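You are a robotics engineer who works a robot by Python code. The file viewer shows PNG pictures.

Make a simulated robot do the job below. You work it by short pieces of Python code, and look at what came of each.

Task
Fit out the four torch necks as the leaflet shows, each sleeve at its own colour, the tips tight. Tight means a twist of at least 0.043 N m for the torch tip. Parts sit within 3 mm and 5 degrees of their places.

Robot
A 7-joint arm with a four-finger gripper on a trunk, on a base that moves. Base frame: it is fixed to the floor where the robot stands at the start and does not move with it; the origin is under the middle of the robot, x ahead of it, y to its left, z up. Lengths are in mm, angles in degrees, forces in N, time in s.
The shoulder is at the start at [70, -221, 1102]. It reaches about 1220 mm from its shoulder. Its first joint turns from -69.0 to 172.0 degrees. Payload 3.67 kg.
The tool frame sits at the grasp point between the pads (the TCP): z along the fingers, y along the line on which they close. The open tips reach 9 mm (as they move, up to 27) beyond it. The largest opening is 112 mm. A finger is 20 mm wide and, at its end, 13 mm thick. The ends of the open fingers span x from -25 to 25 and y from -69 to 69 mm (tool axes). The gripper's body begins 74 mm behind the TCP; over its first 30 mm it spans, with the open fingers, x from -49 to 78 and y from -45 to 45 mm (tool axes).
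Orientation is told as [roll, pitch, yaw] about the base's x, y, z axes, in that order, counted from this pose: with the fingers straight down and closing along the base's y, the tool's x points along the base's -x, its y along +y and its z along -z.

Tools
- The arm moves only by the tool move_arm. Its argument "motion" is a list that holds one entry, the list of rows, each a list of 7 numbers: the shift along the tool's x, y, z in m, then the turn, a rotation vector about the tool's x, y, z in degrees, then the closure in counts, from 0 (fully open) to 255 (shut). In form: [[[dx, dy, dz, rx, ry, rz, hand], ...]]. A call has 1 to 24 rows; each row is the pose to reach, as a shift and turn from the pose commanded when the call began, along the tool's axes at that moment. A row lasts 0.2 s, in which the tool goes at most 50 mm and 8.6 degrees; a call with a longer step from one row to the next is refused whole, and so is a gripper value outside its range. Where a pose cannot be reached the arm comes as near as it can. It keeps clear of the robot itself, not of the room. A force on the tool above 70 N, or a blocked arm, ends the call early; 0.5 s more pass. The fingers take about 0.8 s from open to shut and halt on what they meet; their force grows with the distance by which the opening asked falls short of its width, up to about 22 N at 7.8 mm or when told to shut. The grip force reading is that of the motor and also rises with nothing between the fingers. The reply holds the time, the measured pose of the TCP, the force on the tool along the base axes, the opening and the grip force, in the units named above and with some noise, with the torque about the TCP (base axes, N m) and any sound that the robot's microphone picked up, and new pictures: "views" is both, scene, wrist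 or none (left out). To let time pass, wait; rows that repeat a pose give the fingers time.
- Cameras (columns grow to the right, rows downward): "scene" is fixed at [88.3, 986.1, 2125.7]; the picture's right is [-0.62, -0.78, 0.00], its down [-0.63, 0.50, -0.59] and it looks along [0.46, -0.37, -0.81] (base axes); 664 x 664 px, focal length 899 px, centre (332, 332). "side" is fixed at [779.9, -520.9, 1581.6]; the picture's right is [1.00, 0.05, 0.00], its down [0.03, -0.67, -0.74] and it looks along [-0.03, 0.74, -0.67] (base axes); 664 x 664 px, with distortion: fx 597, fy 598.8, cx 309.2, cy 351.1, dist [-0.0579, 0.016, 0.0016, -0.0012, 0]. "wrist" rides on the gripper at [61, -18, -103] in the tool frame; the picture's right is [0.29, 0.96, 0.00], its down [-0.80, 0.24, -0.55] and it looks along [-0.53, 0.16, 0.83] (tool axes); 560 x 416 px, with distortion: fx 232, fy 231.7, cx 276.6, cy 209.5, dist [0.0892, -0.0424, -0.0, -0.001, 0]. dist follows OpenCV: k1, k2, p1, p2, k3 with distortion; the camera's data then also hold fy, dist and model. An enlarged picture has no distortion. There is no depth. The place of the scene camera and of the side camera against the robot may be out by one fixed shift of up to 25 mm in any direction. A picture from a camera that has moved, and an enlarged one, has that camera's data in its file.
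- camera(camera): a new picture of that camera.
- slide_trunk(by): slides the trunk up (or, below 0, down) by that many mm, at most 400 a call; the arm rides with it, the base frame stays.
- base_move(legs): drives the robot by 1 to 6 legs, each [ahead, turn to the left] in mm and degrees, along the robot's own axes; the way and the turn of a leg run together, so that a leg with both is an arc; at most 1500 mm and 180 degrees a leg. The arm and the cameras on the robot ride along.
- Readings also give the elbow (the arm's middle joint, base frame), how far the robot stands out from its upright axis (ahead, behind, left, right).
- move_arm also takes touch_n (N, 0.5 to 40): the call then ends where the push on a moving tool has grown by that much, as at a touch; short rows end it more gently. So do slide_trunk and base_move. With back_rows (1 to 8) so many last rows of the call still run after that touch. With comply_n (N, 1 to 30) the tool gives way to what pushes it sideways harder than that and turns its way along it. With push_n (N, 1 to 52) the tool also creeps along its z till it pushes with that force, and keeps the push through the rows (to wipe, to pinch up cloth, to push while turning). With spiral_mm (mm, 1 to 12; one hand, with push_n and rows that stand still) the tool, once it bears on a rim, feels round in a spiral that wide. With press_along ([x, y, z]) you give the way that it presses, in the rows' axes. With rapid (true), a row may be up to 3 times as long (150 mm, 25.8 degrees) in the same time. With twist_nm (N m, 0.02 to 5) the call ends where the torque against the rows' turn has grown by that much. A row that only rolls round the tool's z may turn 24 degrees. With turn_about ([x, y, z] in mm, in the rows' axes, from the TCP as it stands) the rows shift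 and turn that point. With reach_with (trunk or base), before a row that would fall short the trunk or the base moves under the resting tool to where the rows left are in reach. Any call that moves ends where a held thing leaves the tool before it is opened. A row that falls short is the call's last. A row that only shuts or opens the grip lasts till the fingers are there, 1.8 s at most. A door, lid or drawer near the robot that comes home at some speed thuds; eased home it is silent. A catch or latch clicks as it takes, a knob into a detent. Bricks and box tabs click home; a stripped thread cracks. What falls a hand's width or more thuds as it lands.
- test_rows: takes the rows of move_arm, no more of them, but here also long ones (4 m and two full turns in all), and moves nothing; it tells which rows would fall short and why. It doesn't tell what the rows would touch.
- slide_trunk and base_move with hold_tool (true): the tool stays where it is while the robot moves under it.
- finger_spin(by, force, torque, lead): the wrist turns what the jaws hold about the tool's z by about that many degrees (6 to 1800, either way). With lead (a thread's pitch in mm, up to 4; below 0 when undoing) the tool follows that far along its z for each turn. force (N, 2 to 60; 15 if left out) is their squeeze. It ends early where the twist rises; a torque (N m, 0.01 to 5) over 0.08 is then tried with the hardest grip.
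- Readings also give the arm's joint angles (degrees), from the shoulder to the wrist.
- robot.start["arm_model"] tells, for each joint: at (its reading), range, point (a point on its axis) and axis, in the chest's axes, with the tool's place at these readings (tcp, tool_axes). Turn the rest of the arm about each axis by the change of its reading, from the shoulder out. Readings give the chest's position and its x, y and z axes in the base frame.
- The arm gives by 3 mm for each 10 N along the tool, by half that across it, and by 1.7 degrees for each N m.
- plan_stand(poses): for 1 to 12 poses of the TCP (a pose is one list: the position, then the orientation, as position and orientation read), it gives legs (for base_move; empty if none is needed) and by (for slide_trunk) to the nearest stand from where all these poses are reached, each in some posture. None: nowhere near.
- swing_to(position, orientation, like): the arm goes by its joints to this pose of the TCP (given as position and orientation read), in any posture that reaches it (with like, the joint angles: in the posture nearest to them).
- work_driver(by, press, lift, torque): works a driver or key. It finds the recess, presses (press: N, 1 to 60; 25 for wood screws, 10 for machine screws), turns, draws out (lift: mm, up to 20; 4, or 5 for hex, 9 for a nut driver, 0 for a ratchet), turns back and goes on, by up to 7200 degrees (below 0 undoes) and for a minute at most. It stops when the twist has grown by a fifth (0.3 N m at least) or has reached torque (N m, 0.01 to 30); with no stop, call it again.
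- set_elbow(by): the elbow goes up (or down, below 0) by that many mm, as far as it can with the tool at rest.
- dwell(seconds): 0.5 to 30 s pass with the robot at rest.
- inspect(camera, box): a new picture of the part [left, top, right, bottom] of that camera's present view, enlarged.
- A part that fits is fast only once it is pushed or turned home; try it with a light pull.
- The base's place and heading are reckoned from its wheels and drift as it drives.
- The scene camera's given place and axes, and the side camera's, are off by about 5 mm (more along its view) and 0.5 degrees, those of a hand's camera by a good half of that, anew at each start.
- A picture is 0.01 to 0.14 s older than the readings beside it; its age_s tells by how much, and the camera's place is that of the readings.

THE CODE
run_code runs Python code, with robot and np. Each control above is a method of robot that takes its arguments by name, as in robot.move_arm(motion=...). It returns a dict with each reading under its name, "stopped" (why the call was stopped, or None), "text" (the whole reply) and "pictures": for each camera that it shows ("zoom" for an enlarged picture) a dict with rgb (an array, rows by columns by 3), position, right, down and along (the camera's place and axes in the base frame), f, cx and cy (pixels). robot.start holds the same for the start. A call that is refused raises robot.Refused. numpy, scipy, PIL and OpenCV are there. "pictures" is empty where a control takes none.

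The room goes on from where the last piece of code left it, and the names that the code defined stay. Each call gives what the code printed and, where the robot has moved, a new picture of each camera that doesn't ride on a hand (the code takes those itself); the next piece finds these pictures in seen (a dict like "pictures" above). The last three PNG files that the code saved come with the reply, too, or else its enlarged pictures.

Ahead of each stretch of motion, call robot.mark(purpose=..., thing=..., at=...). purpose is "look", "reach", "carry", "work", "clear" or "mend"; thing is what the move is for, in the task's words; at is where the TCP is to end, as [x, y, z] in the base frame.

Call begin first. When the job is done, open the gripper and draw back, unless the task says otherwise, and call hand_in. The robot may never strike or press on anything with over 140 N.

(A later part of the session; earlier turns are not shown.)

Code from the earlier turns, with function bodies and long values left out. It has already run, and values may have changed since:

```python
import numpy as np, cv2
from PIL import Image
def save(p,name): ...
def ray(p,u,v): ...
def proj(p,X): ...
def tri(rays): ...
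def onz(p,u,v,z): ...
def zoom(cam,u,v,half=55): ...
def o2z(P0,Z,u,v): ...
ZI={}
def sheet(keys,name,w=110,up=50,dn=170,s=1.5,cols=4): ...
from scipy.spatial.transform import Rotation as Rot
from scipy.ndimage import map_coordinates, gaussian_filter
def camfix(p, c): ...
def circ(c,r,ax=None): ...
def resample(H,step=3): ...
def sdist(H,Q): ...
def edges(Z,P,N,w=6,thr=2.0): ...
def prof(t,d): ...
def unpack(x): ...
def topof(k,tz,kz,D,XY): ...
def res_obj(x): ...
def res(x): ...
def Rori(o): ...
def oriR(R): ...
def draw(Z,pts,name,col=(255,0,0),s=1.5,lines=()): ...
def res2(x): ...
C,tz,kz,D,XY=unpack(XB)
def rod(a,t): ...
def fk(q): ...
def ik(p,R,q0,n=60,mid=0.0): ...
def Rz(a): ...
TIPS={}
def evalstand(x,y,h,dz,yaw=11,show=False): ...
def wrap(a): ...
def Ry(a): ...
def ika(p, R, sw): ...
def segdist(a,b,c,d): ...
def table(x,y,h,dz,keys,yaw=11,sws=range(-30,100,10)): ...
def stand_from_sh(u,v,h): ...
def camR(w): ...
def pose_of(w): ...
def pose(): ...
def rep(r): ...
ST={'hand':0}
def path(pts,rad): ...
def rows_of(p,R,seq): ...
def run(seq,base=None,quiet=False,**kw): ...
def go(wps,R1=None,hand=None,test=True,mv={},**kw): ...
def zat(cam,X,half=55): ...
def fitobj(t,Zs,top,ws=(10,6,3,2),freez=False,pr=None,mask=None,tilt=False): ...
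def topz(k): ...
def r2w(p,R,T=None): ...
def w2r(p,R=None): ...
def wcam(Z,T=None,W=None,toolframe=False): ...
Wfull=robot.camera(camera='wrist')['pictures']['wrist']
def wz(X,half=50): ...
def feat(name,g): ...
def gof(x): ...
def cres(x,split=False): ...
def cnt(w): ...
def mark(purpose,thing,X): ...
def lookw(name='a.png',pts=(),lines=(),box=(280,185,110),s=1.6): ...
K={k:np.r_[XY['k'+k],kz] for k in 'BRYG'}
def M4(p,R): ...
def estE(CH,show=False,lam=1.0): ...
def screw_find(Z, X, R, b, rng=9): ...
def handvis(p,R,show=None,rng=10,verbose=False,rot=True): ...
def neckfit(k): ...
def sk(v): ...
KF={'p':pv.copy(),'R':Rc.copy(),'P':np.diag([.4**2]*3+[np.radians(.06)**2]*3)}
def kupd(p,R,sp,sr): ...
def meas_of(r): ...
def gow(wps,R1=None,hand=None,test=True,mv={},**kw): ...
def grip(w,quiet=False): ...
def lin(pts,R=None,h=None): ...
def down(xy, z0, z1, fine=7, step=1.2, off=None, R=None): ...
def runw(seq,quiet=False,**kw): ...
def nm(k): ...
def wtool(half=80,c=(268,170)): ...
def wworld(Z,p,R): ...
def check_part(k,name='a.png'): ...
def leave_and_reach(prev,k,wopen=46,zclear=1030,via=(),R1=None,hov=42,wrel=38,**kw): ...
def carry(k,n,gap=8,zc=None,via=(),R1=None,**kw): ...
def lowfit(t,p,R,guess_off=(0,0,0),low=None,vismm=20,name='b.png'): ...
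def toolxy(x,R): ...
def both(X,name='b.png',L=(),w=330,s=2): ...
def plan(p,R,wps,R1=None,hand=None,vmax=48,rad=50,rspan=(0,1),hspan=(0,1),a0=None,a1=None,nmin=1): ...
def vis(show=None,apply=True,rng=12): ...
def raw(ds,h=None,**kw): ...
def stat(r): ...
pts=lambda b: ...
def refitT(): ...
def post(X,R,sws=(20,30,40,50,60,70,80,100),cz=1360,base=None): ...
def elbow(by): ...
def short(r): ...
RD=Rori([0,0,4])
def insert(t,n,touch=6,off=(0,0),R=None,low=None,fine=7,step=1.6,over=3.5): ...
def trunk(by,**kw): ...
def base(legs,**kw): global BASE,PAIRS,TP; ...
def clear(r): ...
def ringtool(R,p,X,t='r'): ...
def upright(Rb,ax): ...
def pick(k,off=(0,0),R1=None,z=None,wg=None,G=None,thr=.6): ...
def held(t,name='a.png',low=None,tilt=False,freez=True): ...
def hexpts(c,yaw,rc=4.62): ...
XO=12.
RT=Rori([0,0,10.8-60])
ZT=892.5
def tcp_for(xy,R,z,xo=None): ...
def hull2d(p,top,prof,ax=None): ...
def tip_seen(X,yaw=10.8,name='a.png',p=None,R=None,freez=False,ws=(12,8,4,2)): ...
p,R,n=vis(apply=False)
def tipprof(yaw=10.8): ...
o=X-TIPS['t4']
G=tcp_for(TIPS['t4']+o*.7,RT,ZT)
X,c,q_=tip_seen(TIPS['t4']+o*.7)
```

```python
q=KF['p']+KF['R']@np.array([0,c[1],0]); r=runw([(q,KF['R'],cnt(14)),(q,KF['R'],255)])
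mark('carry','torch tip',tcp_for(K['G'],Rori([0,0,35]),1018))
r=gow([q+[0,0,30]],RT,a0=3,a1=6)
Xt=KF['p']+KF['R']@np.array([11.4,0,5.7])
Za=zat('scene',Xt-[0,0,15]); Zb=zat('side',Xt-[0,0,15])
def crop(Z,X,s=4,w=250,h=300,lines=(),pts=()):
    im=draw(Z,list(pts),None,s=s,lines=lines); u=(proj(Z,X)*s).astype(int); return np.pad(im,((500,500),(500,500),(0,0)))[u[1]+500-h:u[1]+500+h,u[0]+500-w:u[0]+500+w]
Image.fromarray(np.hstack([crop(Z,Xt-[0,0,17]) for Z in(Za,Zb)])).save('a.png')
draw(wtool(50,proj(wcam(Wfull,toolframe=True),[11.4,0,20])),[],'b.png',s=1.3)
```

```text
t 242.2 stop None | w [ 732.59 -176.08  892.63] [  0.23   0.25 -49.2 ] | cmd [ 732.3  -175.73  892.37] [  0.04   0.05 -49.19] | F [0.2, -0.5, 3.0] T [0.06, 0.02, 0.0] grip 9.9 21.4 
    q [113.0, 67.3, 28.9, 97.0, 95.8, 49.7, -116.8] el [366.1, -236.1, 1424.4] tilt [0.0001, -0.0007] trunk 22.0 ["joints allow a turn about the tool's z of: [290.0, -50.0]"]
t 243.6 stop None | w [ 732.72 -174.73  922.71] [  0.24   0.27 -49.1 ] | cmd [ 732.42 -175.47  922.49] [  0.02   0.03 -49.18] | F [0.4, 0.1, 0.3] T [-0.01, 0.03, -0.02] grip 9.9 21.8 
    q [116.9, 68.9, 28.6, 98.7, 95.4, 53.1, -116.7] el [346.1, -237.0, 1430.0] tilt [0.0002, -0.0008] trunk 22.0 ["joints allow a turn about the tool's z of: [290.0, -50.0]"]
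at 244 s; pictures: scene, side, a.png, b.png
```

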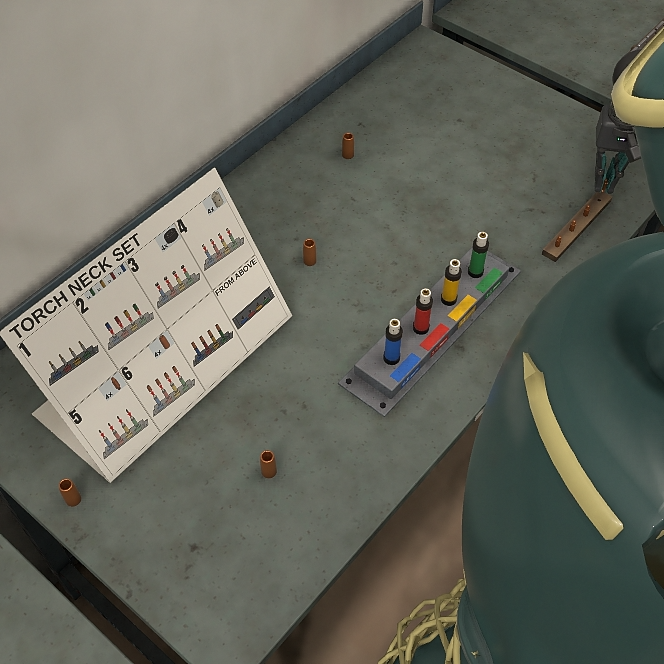

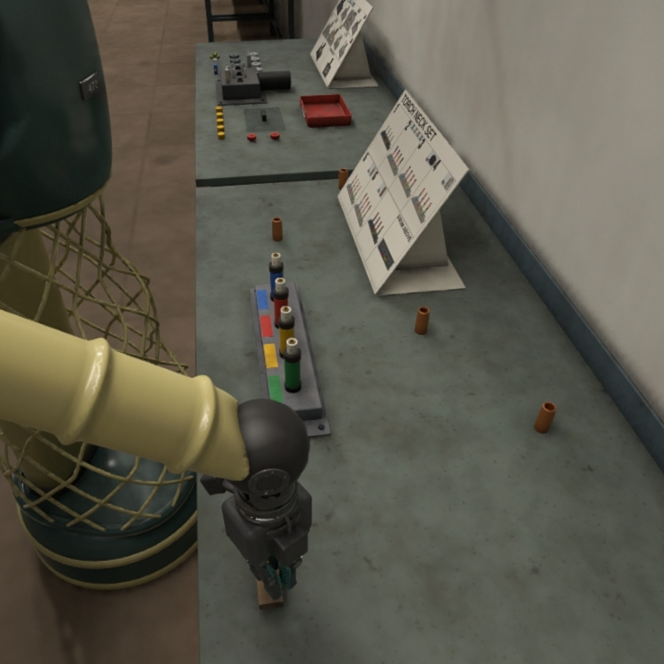

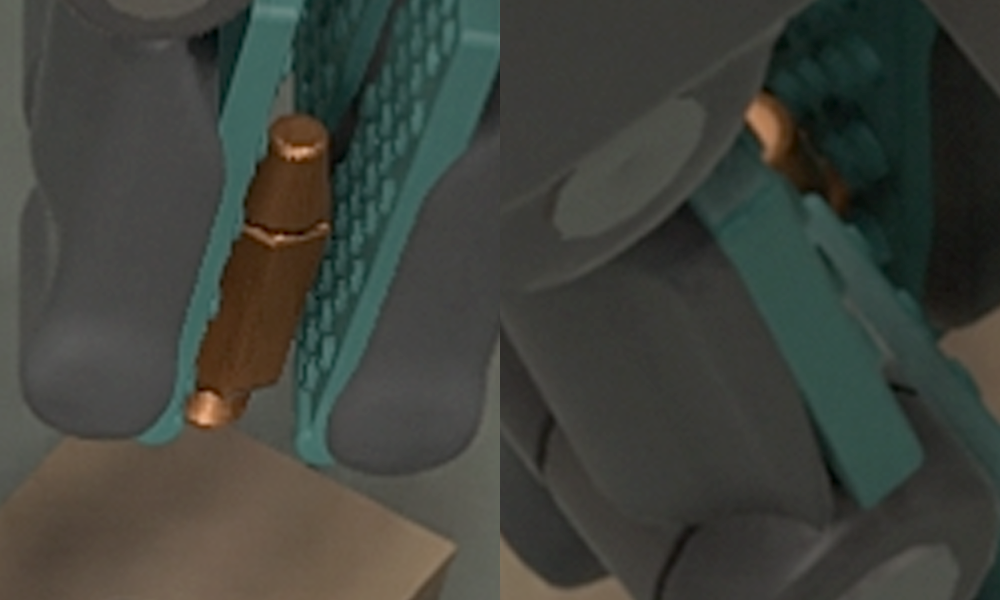

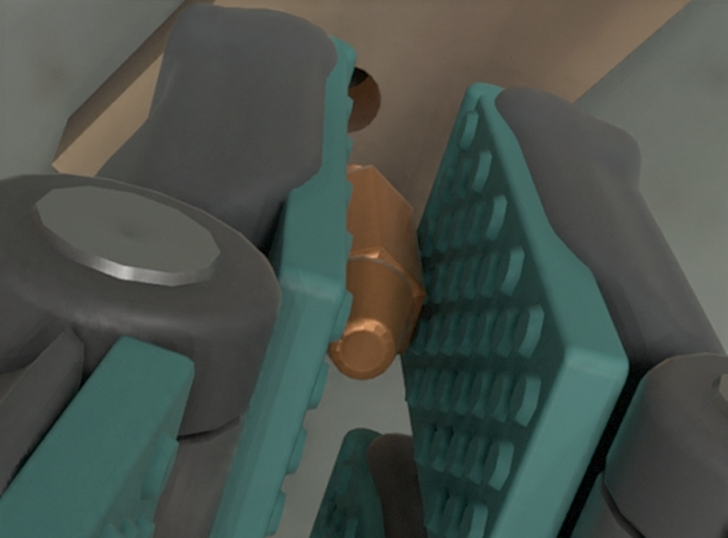

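```python
def tip_held(name='b.png',guess=(11.4,0,5.7)):
    # top face of the held tip, seen by the wrist camera
    Q=wtool(46,proj(wcam(Wfull,toolframe=True),[11.4,0,16])); x=np.array(guess,float)
    th=np.radians(np.arange(0,360,8))
    def ring(x,r_,dz=0): return proj(Q,x+np.c_[r_*np.cos(th),r_*np.sin(th),0*th+dz])
    g=Q['rgb'].astype(float); m=gaussian_filter(g[...,0]-g[...,2]*1.0-(g[...,1]-g[...,2])*.5,1)
    Qw=wworld(Q,np.zeros(3),np.diag([-1.,1,-1])); X=np.array([-x[0],x[1],-x[2]]); u0=proj(Q,x)
    xx,info,_,H=fitobj('t',[Qw],X,ws=(10,6,3,2),pr=tipprof(0),mask=[lambda P:(P[:,0]>u0[0]-2)|(P[:,1]>u0[1]+4)])
    draw(Qw,[],name,s=1.3,lines=H); c=np.array([-xx[0],xx[1],-xx[2]]); print('  held tip in tool',c,info); return c
c=tip_held(); XO=11.4
RS=Rori([0,0,30]); Hh=tcp_for(K['G'],RS,1024)
r=gow([np.r_[KF['p'][:2],1050],np.r_[Hh[:2],1056],Hh],RS,rad=[90,26],vmax=34,rspan=(.05,.8))
p,R,n=vis(); Xt=p+R@c
Za=zat('scene',Xt-[0,0,25]); Zb=zat('side',Xt-[0,0,25])
Image.fromarray(np.hstack([crop(Z,Xt-[0,0,27],lines=[proj(Z,circ(Xt-[0,0,30],3)),proj(Z,hexpts(Xt-[0,0,23.8],30))]) for Z in(Za,Zb)])).save('a.png'); print(Xt-K['G'])
```

```text
held tip in tool [11.16 -0.05  5.7 ] [0.45]
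t 247.6 stop None | w [ 745.31  162.32 1024.59] [-0.23 -0.04 29.75] | cmd [ 745.29  162.11 1024.18] [-0.01 -0.01 29.96] | F [0.7, -0.5, 0.2] T [-0.01, 0.03, -0.01] grip 9.9 21.7 
    q [117.8, 48.8, 39.4, 123.1, 90.0, 56.5, -152.0] el [499.9, -155.4, 1512.2] tilt [0.0002, -0.0006] trunk 22.0 ["joints allow a turn about the tool's z of: [320.0, -20.0]"]
  vis [ 744.67  163.05 1023.97] [ 0.07 -0.14 29.36] (4, 4) minus cmd [-0.61  0.94 -0.21] minus w [-0.64  0.73 -0.62] tilt [0.0002, -0.0006]
[-0.26  1.24 35.64]
at 248 s; pictures: scene, side, b.png, a.png
```

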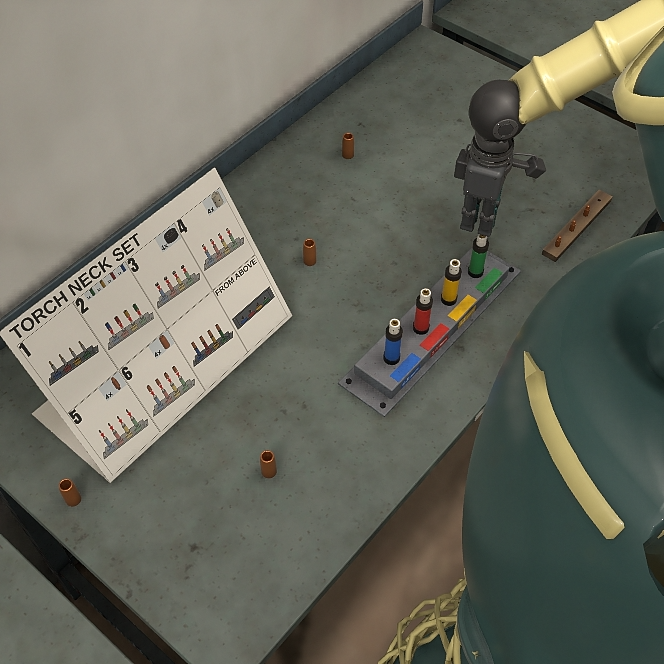

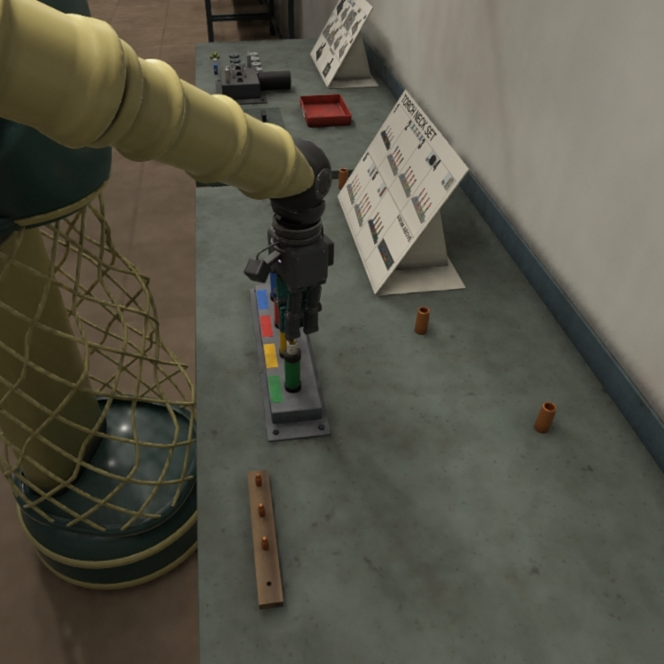

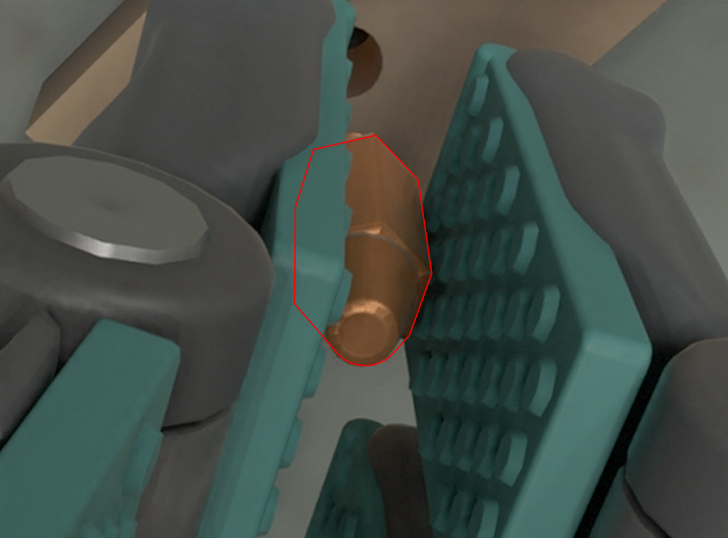

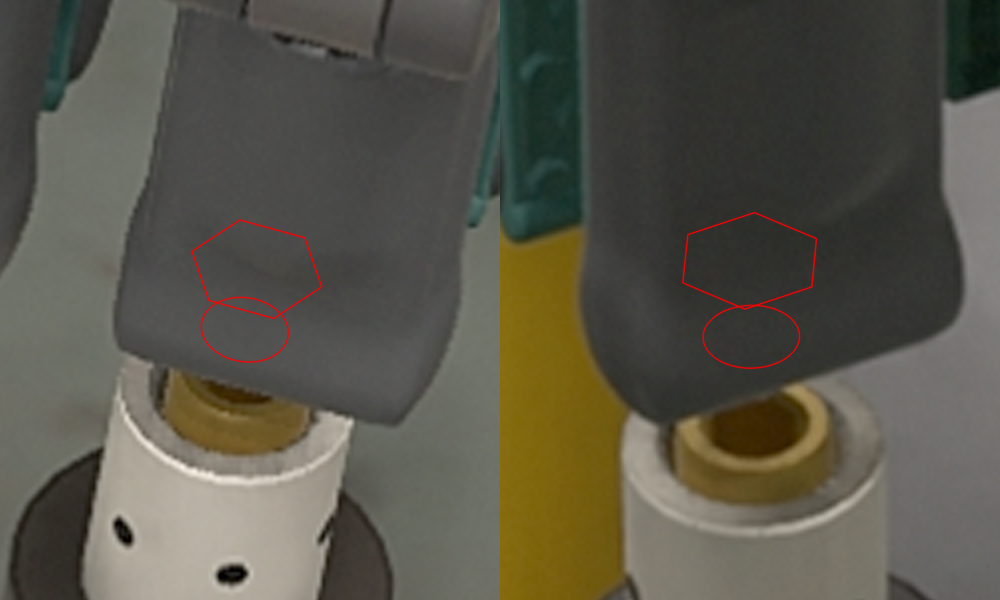

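```python
XO=11.25; KF['p']=.85*p+.15*KF['p']
T1=tcp_for(K['G'],RS,1020.6)
r=runw(lin([KF['p']+(T1-KF['p'])*f for f in(.5,.85,1)],RS)); p,R,n=vis(apply=False); print('tip axis off',(p+R@[XO,0,35.7])-K['G'])
Q=wworld(wtool(46,proj(wcam(Wfull,toolframe=True),[11.4,0,35])),p,R)
draw(Q,[],'a.png',s=1.6,lines=[proj(Q,circ(K['G'],4.8)),proj(Q,circ(K['G']-[0,0,2.3],8.1)),proj(Q,circ(K['G']-[0,0,22.7],8.1))])
```

```text
t 248.3 stop None | w [ 744.03  161.72 1021.3 ] [-0.12 -0.1  30.41] | cmd [ 744.7   161.9  1020.74] [-0.   -0.01 30.05] | F [0.2, 0.2, 1.1] T [-0.01, -0.01, 0.0] grip 9.9 21.8 
    q [117.6, 48.8, 39.3, 123.0, 89.8, 56.2, -152.6] el [499.4, -157.9, 1508.9] tilt [0.0001, -0.0006] trunk 22.0 ["joints allow a turn about the tool's z of: [320.0, -20.0]"]
  vis [ 745.28  161.83 1020.97] [ 0.02 -0.13 29.76] (4, 4) minus cmd [ 0.58 -0.07  0.23] minus w [ 1.25  0.11 -0.32] tilt [0.0001, -0.0006]
tip axis off [ 0.34 -0.02  2.65]
at 248 s; pictures: scene, side, a.png
```

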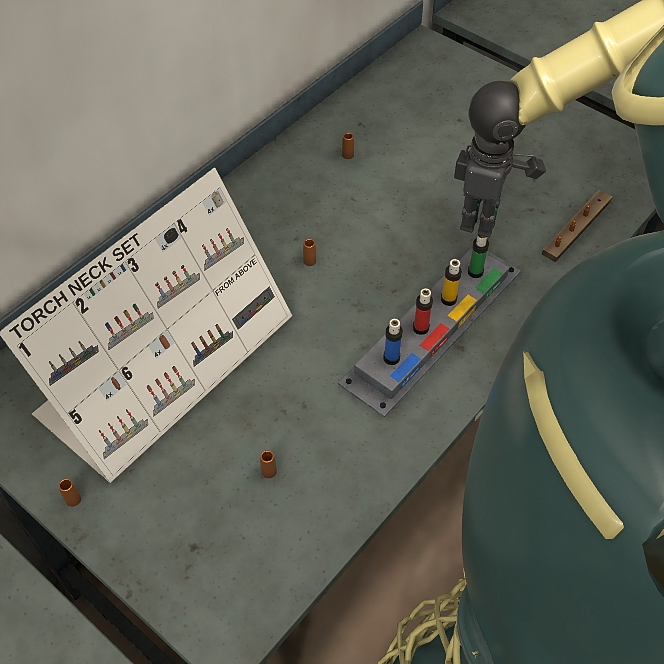

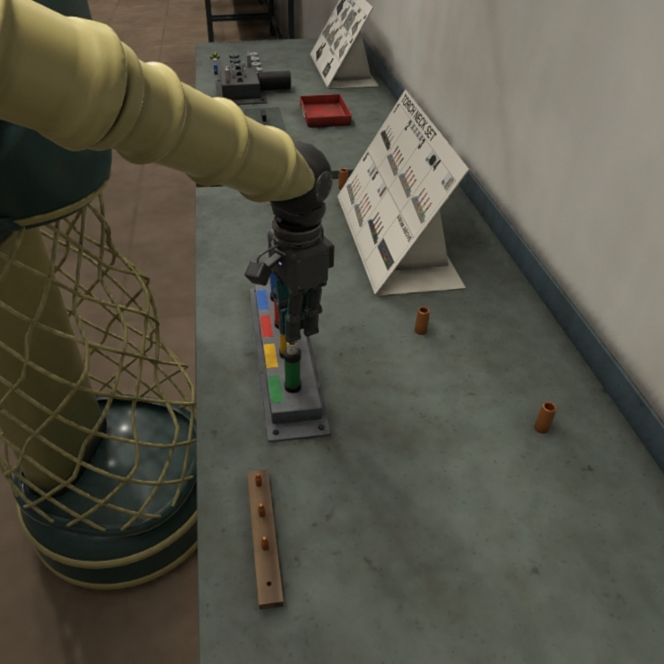

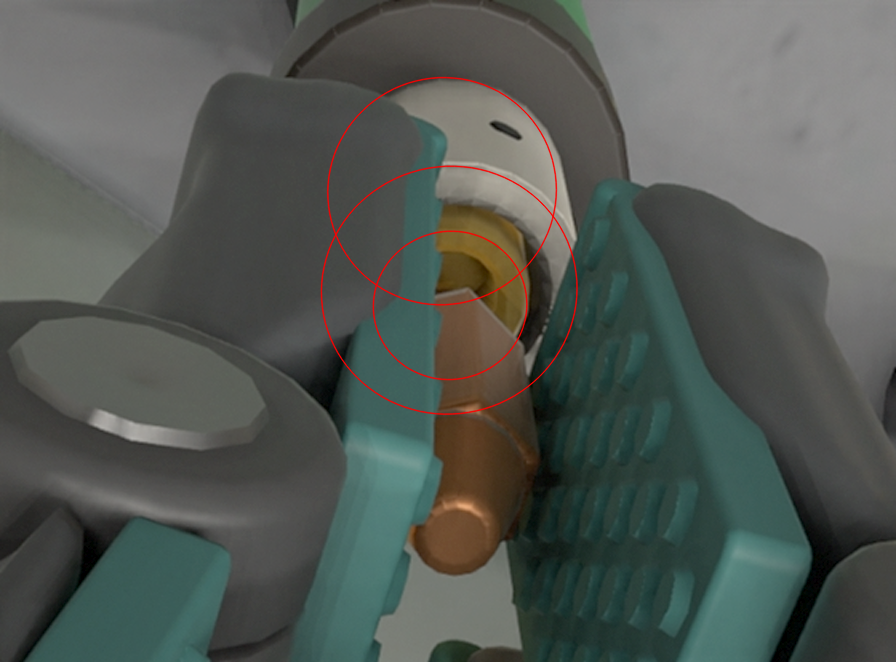

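```python
xy=(KF['p']+KF['R'][:,0]*.45)[:2]
r=runw(lin([[*xy,z] for z in np.arange(KF['p'][2]-.7,1013,-.7)],KF['R']),touch_n=3); p,R,n=vis(apply=False); print('tip axis off; hex above stem',(p+R@[XO,0,29.5])-K['G'])
Q=wworld(wtool(46,proj(wcam(Wfull,toolframe=True),[11.4,0,35])),p,R)
draw(Q,[],'a.png',s=1.6,lines=[proj(Q,circ(K['G'],4.8))])
```

```text
t 250.2 stop stopped in row 7: the force on the tool changed by as much a | w [ 744.17  162.31 1016.87] [-0.13 -0.13 30.31] | cmd [ 744.31  161.67 1016.87] [-0.   -0.01 30.05] | F [-1.5, 0.4, 0.5] T [0.07, 0.04, 0.0] grip 9.9 22.1 
    q [117.2, 48.7, 39.1, 122.9, 89.5, 55.9, -152.5] el [499.6, -156.2, 1510.2] tilt [0.0, -0.0004] trunk 23.0 ["joints allow a turn about the tool's z of: [320.0, -20.0]"]
  vis [ 744.62  161.76 1016.76] [ 0.07 -0.13 29.76] (4, 4) minus cmd [ 0.31  0.09 -0.11] minus w [ 0.45 -0.55 -0.11] tilt [0.0, -0.0004]
tip axis off; hex above stem [-0.34 -0.07  4.63]
at 250 s; pictures: scene, side, a.png
```

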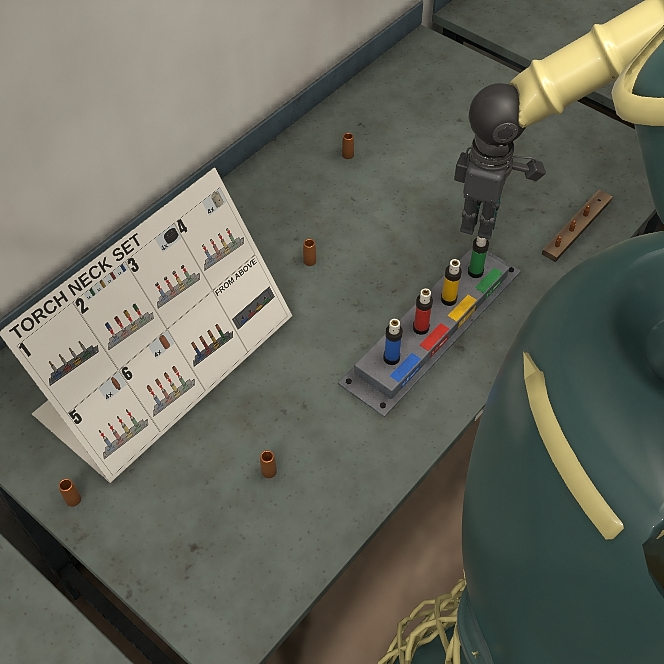

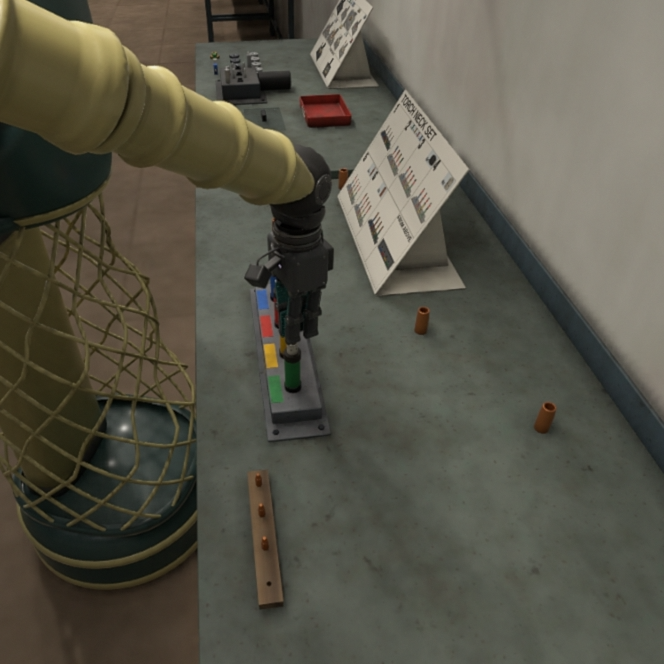

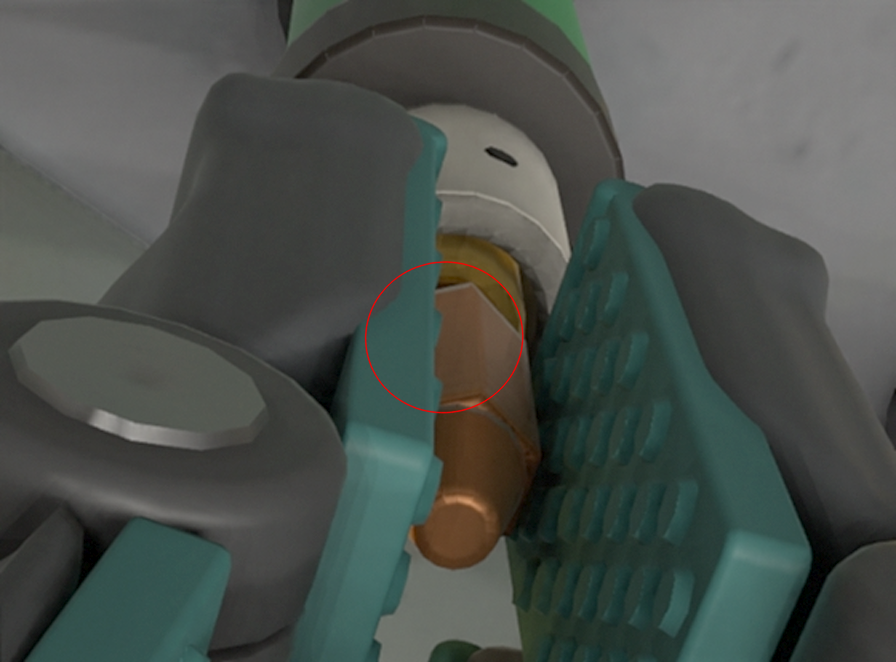

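```python
def turn(angs,dzs,hand,xo,quiet=False,hands=None,side=None,**kw):
    p,R=KF['p'].copy(),KF['R']; c=np.array([xo,0,0.]); side=np.zeros((len(angs),2)) if side is None else np.array(side)
    hands=[hand]*len(angs) if hands is None else hands
    rows=[[float(s[0])/1000,float(s[1])/1000,float(d)/1000,0,0,float(a),int(h)] for a,d,h,s in zip(angs,dzs,hands,side)]
    r=robot.move_arm(motion=[rows],turn_about=c.tolist(),views='wrist',**kw); ST['r']=r; ST['w']=meas_of(r)
    a,d,s=angs[-1],dzs[-1],side[-1]; ST['hand']=hands[-1]
    if r['stopped']:
        import re; m=re.search(r'row (\d+)',r['stopped']); i=int(m.group(1))-1 if m else len(angs)-1
        am=Rot.from_matrix(R.T@ST['w'][1]).as_rotvec(degrees=True)[2]; a=am+360*round((angs[i]-am)/360); d=dzs[i]; s=side[i]; ST['hand']=hands[i]
        print('  stopped:',r['stopped'],'row angle',angs[i],'reached',round(a,1))
    Rn=R@Rot.from_rotvec([0,0,a],degrees=True).as_matrix(); KF['R']=Rn; KF['p']=p+R@(c+[s[0],s[1],d])-Rn@c
    if not quiet: short(r)
    ST['turned']=a; return r
mark('work','torch tip',tcp_for(K['G'],Rori([0,0,90]),1015))
XA=11.7
angs=np.arange(1,25)*12.5
try:
    r=turn(angs,.7+angs/360,255,XA,twist_nm=.12)
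except robot.Refused as e: print('refused',e)
```

```text
refused row 1 steps farther than a row can; nothing moved
at 250 s; pictures: scene, side
```

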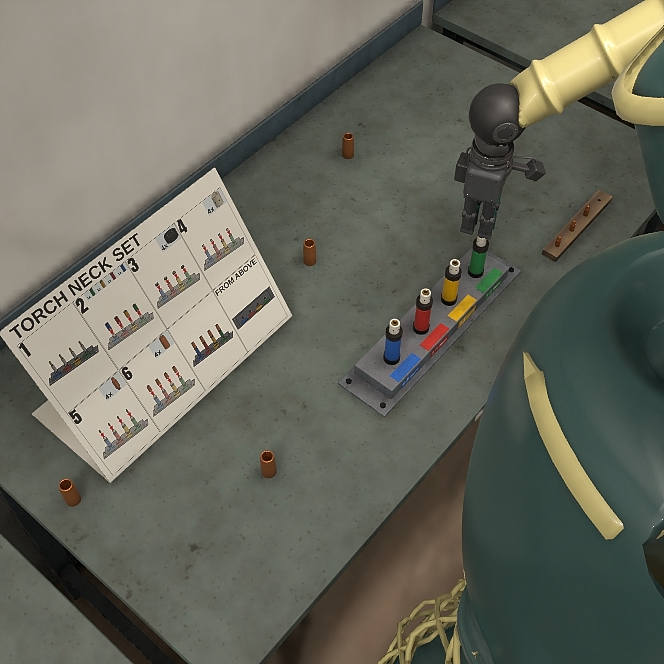

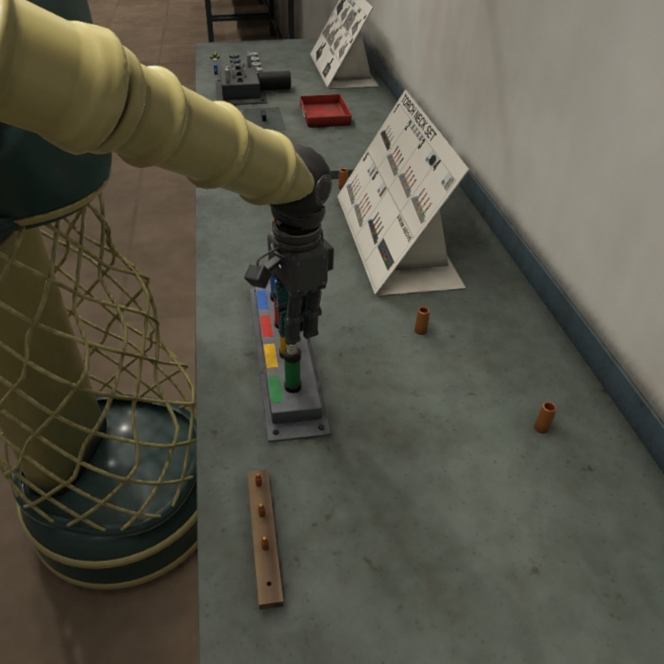

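```python
angs=np.arange(1,16)*8.
r=turn(angs,np.minimum(angs/16,1)*.7+angs/360,255,XA,twist_nm=.12)
def tipview(n,name='a.png',gap=None):
    Zs=[zat(c,K[n]+[0,0,8]) for c in('scene','side')]
    L=lambda Z:[] if gap is None else [proj(Z,circ(K[n]+[0,0,gap+23.8],2.1)),proj(Z,circ(K[n],4.8))]
    Image.fromarray(np.hstack([crop(Z,K[n]+[0,0,10],lines=L(Z)) for Z in Zs])).save(name); return Zs
tipview('G',gap=4.3); draw(wtool(46,proj(wcam(Wfull,toolframe=True),[11.4,0,35])),[],'b.png',s=1.6)
```

```text
t 253.5 stop None | w [ 734.91  145.4  1015.74] [  0.05   0.13 -90.28] | cmd [ 734.19  144.12 1015.83] [  0.01   0.   -89.95] | F [4.5, 2.8, 0.2] T [0.1, -0.13, -0.04] grip 9.9 21.9 
    q [117.9, 51.2, 37.9, 123.6, 88.9, 56.1, -33.6] el [479.6, -166.7, 1506.9] tilt [0.0005, 0.0] trunk 23.0 ["joints allow a turn about the tool's z of: [200.0, -130.0]"]
at 253 s; pictures: scene, side, a.png, b.png
```

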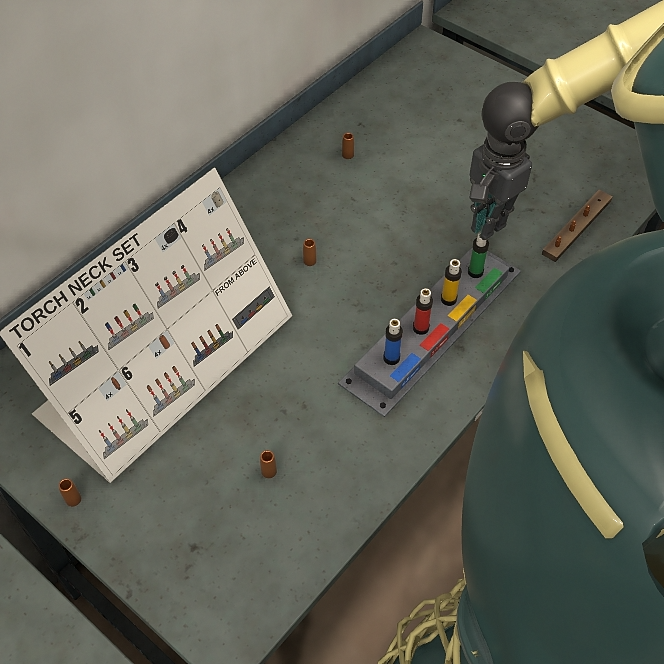

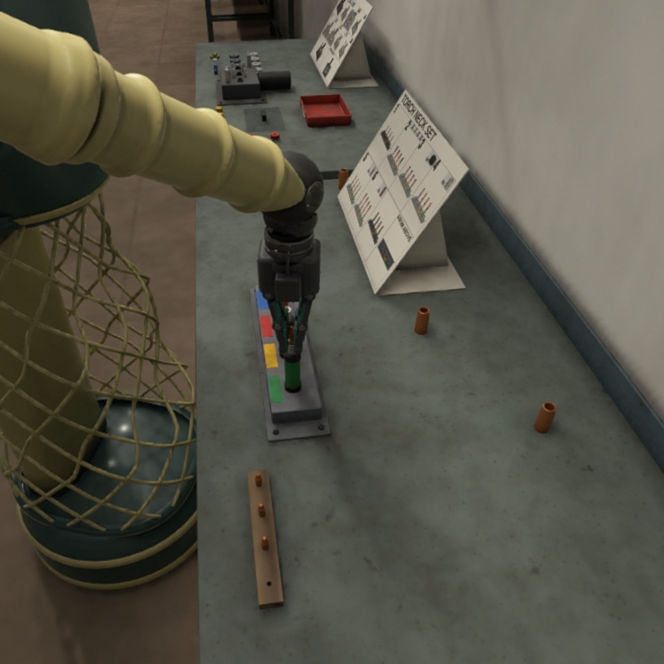

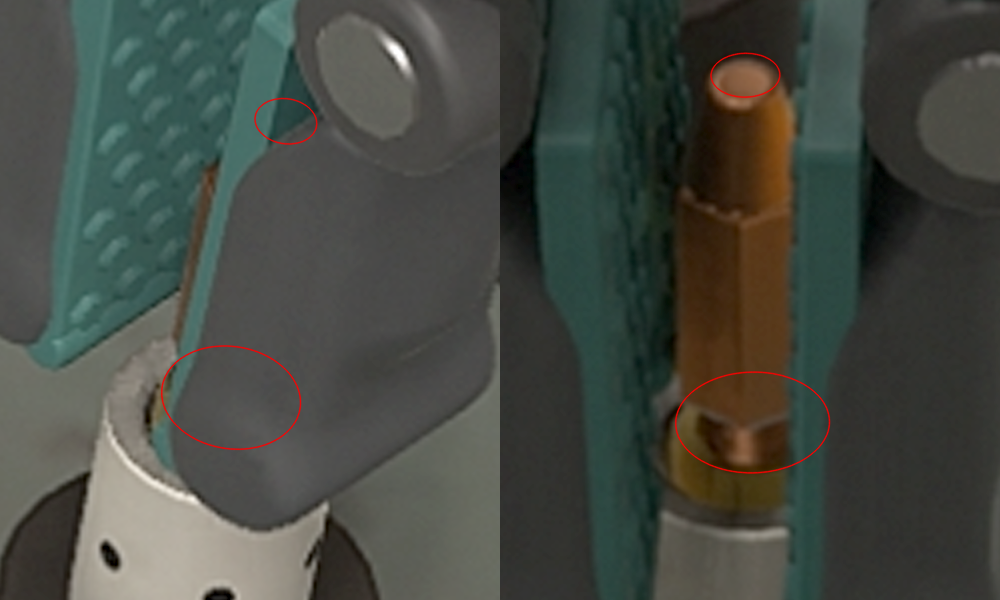

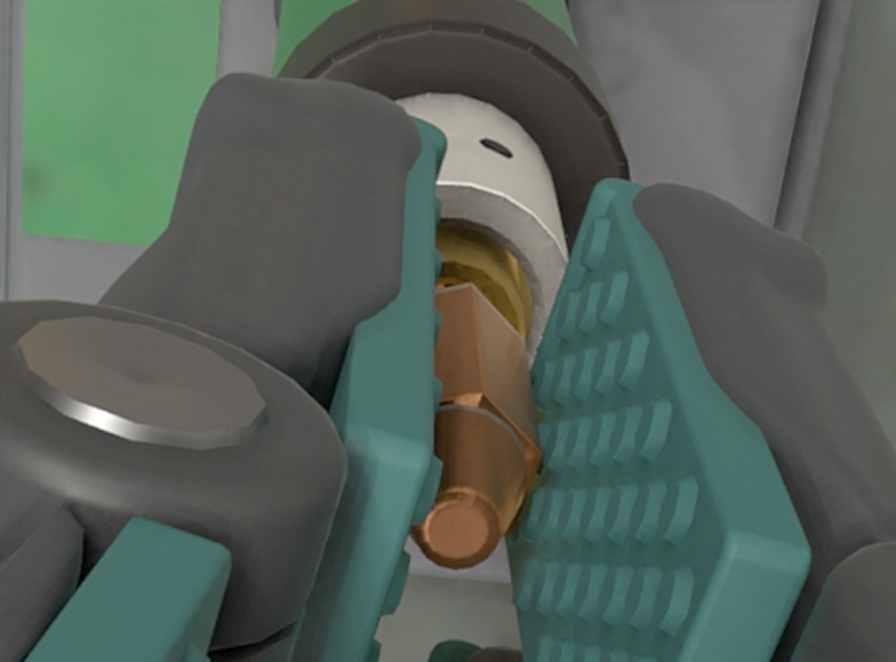

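```python
def sidefix(n,gain=.15,cap=.8):
    F=KF['R'].T@np.array(ST['r']['force']); s=np.clip(F[:2]*gain,-cap,cap); return [s*min(1,(i+1)/3) for i in range(n)]
XA=11.5; angs=np.arange(1,23)*180/22
r=turn(angs,np.minimum(angs/16,1)*.5+angs/360,255,XA,side=sidefix(22),twist_nm=.15)
tipview('G',gap=3.5); draw(wtool(46,proj(wcam(Wfull,toolframe=True),[11.4,0,35])),[],'b.png',s=1.6)
```

```text
t 258.3 stop None | w [ 735.34  167.   1016.36] [-0.07  0.06 90.01] | cmd [ 734.84  167.54 1014.83] [-0.01 -0.   90.05] | F [1.9, 2.2, 2.9] T [0.0, 0.02, 0.03] grip 9.9 21.5 
    q [115.3, 50.2, 41.6, 124.1, 87.9, 57.9, 149.0] el [494.5, -162.2, 1496.4] tilt [0.0, -0.0002] trunk 23.0 ["joints allow a turn about the tool's z of: [20.0, -320.0]"]
at 258 s; pictures: scene, side, a.png, b.png
```

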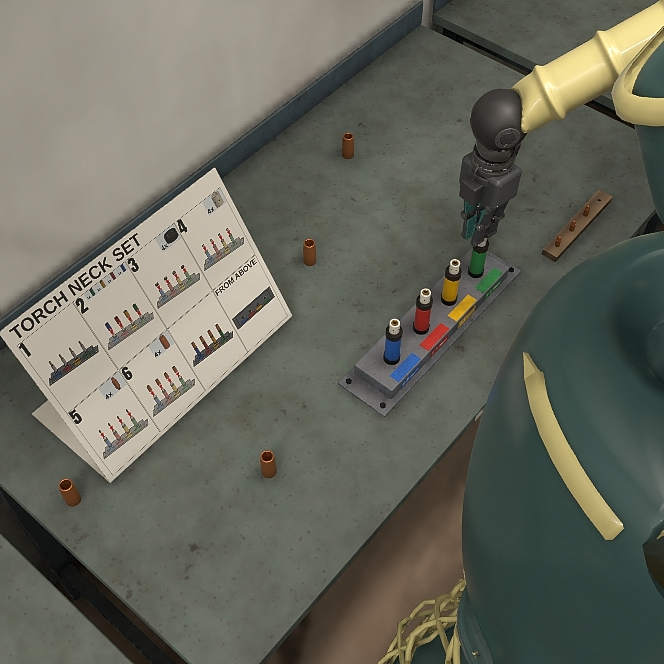

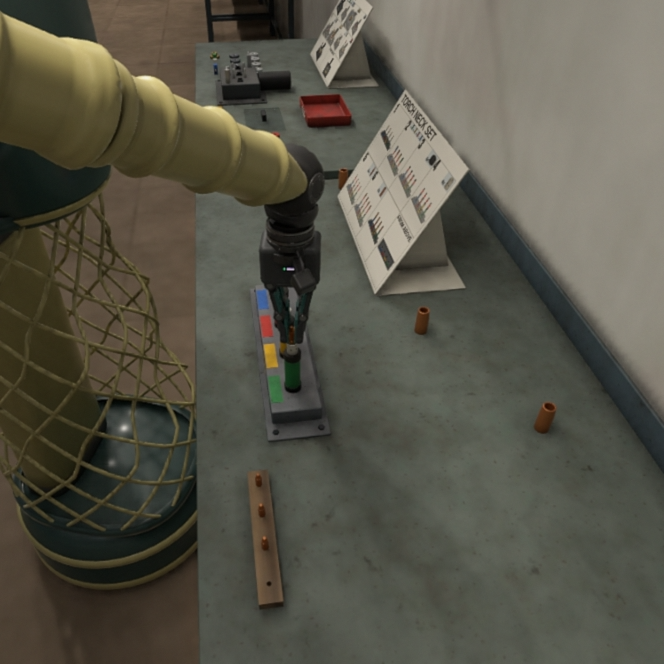

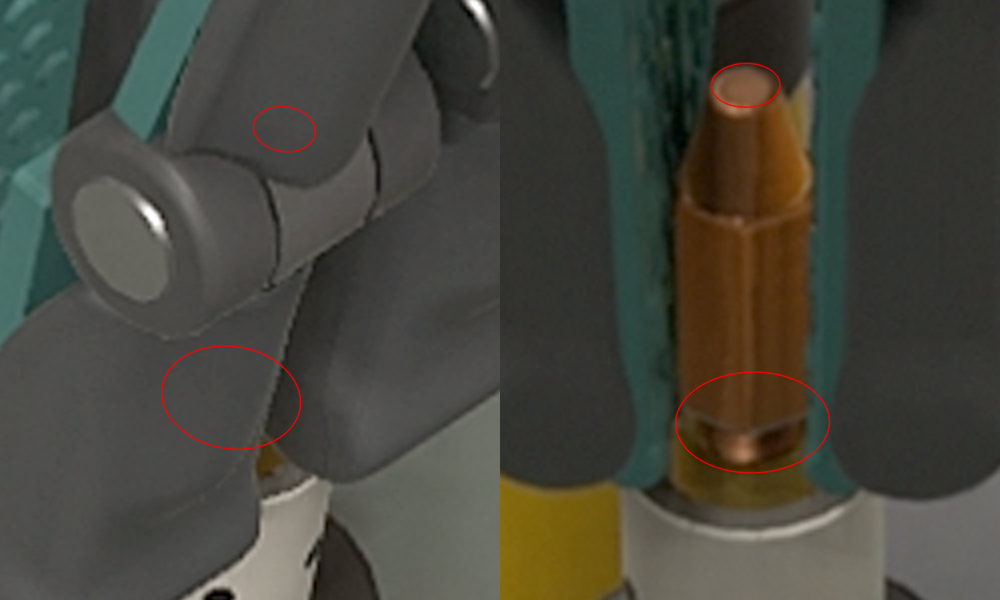

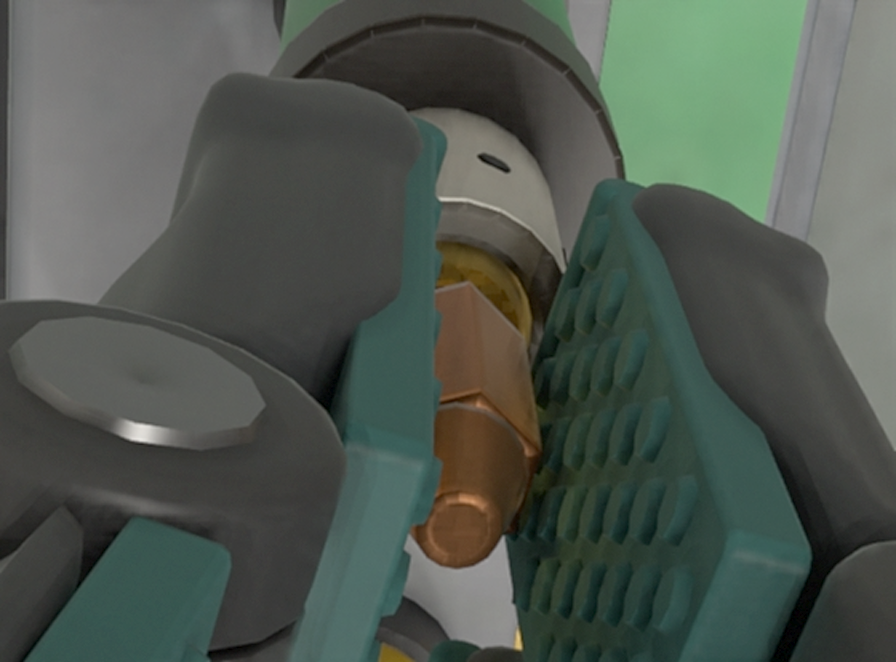

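```python
def ramp(total,vmax,acc):
    for n in range(1,40):
        i=np.arange(n); v=np.minimum(np.minimum(acc*(i+1),acc*(n-i)),vmax)
        if v.sum()>=abs(total): return np.cumsum(v)/v.sum()*total
def axis_err(n,xo): return (KF['R'].T@np.r_[K[n][:2]-(KF['p']+KF['R'][:,0]*xo)[:2],0])[:2]
def rewind(n,ang,dz,xo,wopen=22,close=255):
    a=ramp(-ang,25,9); m=len(a); s=axis_err(n,xo)
    angs=np.r_[0,a,a[-1]]; f=np.r_[0,np.minimum(np.arange(1,m+1)/4,1),1]
    hands=[cnt(wopen)]*(m-2)+[cnt(wopen-2),cnt(wopen-5),cnt(wopen-8),close]
    return turn(angs,f*dz,close,xo,hands=hands,side=f[:,None]*s,rapid=True)
def stroke(ang,xo,pitch=1.,push=0.,vmax=14.5,acc=5,tw=.13):
    a=ramp(ang,vmax,acc); return turn(a,np.minimum(a/16,1)*push+a/360*pitch,255,xo,rapid=True,twist_nm=tw)
def gap_of(n,guess,name='a.png',yaw=None):
    Z=zat('side',K[n]+[0,0,10]); X=K[n]+[0,0,guess+23.8]; u0=proj(Z,X)
    pr=[(2.0,0),(2.25,.3),(3.9,7.0)]; best=[]
    for g in np.arange(-2,2.01,.1):
        P,N=resample(hull2d(Z,X+[0,0,g],pr),1); ok=P[:,1]<proj(Z,X+[0,0,g])[1]-1
        if '_g' not in Z: Z['_g']=gaussian_filter(Z['rgb'].astype(float),(.7,.7,0))
        I=Z['_g'][...,0]-Z['_g'][...,2]
        best.append(max((map_coordinates(I,(P[ok]-N[ok]+[dx,0]).T[::-1]-.5,order=1)-map_coordinates(I,(P[ok]+N[ok]+[dx,0]).T[::-1]-.5,order=1)).mean() for dx in(-2,-1,0,1,2)))
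    g=guess-2+.1*int(np.argmax(best)); print('  gap',round(g,2),'score',round(max(best),1))
    Image.fromarray(crop(Z,K[n]+[0,0,10],lines=[proj(Z,circ(K[n]+[0,0,g+23.8],2.1))])).save(name); return g
g1=gap_of('G',3.3)
r=rewind('G',300,-.7,XA)
if not r['stopped'] and 9<r['grip_width']<10.6:
    r=stroke(300,XA); g2=gap_of('G',g1-.8)
```

```text
gap 3.1 score 26.0
t 263.3 stop None | w [ 744.96  161.65 1016.02] [ 0.07  0.22 30.03] | cmd [ 745.19  162.07 1015.54] [-0.   -0.01 30.05] | F [-2.5, 1.9, -0.1] T [-0.02, 0.04, -0.02] grip 9.9 21.6 
    q [117.5, 48.4, 38.8, 122.7, 90.2, 55.7, -152.7] el [500.2, -153.2, 1510.5] tilt [0.0, -0.0005] trunk 23.0 ["joints allow a turn about the tool's z of: [320.0, -20.0]"]
t 268.3 stop None | w [ 735.67  167.59 1014.9 ] [ 0.22 -0.04 90.02] | cmd [ 735.23  167.81 1014.7 ] [-0.01 -0.   90.05] | F [-2.0, 2.5, -0.2] T [0.03, 0.04, 0.0] grip 9.9 21.8 
    q [115.3, 50.0, 41.3, 124.0, 88.1, 57.5, 148.9] el [495.7, -160.2, 1498.4] tilt [0.0, -0.0003] trunk 23.0 ["joints allow a turn about the tool's z of: [20.0, -320.0]"]
  gap 2.3 score 25.0
at 268 s; pictures: scene, side, a.png
```

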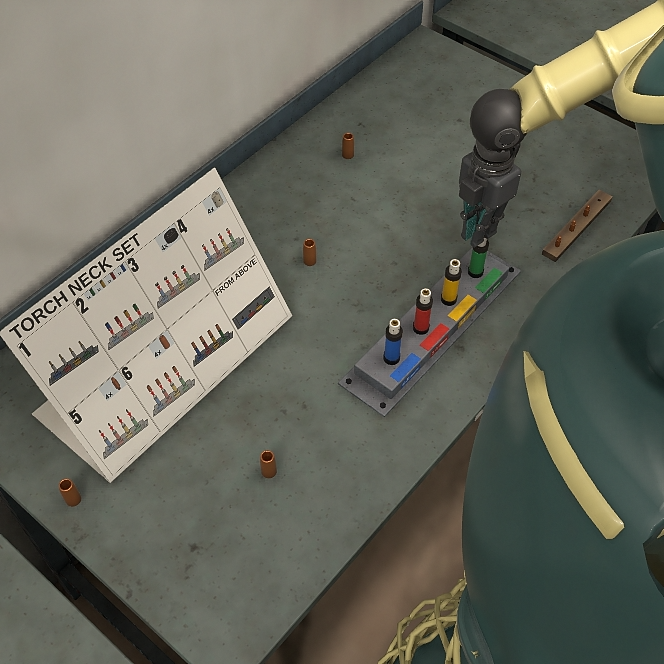

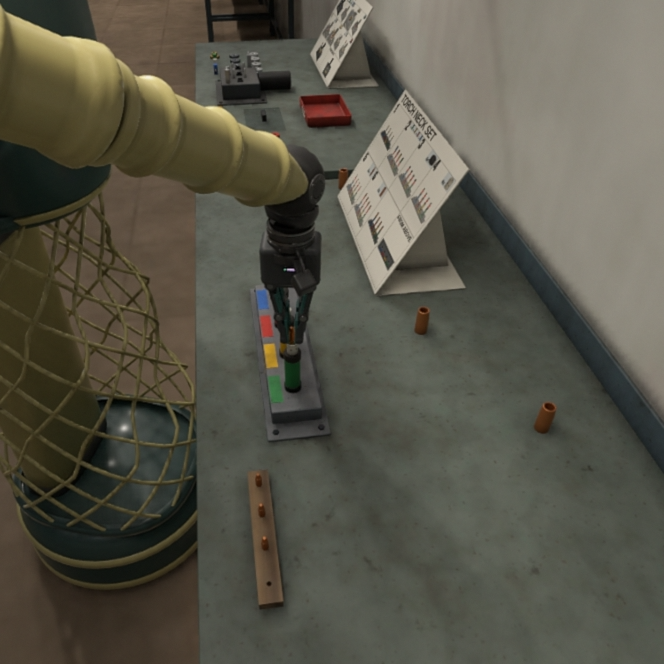

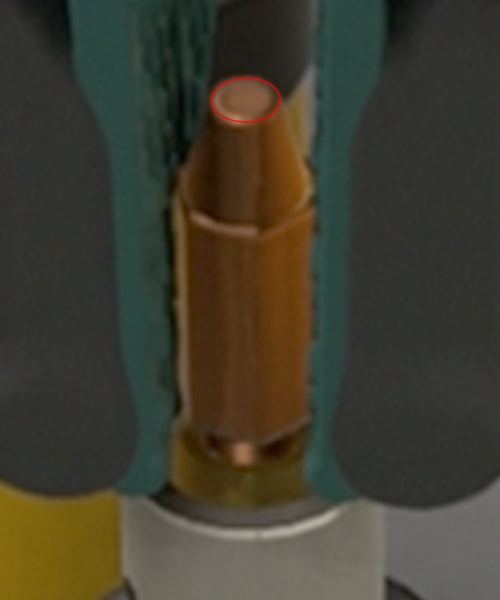

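```python
def tz_tip(r,xo):
    F=np.array(r['force']); T=np.array(r['ft_torque']); d=KF['R'][:,0]*xo/1000
    return T[2]-np.cross(d,F)[2]
g=g2
for i in range(2):
    r=rewind('G',300,0,XA)
    if r['stopped'] or not 9<r['grip_width']<10.6: break
    r=stroke(300,XA); g=gap_of('G',g-.8); print('  twist on tip',round(tz_tip(r,XA),3))
    if r['stopped']: break
```

```text
t 272.3 stop None | w [ 746.39  161.69 1014.18] [-0.08 -0.11 30.26] | cmd [ 745.19  162.07 1014.7 ] [-0.   -0.01 30.05] | F [-0.9, 1.2, 0.6] T [0.0, -0.01, 0.0] grip 9.5 21.8 
    q [117.2, 48.2, 38.5, 122.7, 89.6, 55.2, -152.4] el [503.1, -152.7, 1509.3] tilt [0.0001, -0.0005] trunk 23.0 ["joints allow a turn about the tool's z of: [320.0, -20.0]"]
t 277.7 stop None | w [ 734.85  168.   1014.52] [-0.1  -0.2  89.67] | cmd [ 735.23  167.81 1013.87] [-0.01 -0.   90.05] | F [-2.3, 3.7, -0.1] T [0.05, 0.08, -0.01] grip 9.5 21.9 
    q [115.3, 50.1, 41.2, 124.1, 87.7, 57.2, 149.5] el [497.6, -163.1, 1493.0] tilt [0.0, -0.0001] trunk 23.0 ["joints allow a turn about the tool's z of: [20.0, -320.0]"]
  gap 1.5 score 25.6
  twist on tip 0.016
t 281.7 stop None | w [ 745.43  161.73 1014.14] [-0.05 -0.01 30.06] | cmd [ 745.19  162.07 1013.87] [-0.   -0.01 30.05] | F [-0.3, 3.1, 0.3] T [0.01, 0.04, -0.02] grip 9.5 21.2 
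    q [117.2, 48.4, 38.6, 122.7, 89.6, 55.3, -152.3] el [506.3, -153.3, 1509.6] tilt [0.0, -0.0003] trunk 23.0 ["joints allow a turn about the tool's z of: [320.0, -20.0]"]
t 287.2 stop None | w [ 735.28  167.74 1013.09] [ 0.1   0.05 89.94] | cmd [ 735.23  167.81 1013.03] [-0.01 -0.   90.05] | F [-2.6, -0.6, 1.1] T [-0.02, 0.02, 0.01] grip 9.5 21.8 
    q [114.8, 50.0, 41.6, 123.9, 87.5, 57.6, 149.3] el [498.9, -162.3, 1496.2] tilt [-0.0001, -0.0006] trunk 23.0 ["joints allow a turn about the tool's z of: [20.0, -320.0]"]
  gap 0.7 score 24.4
  twist on tip 0.04
at 287 s; pictures: scene, side, a.png
```

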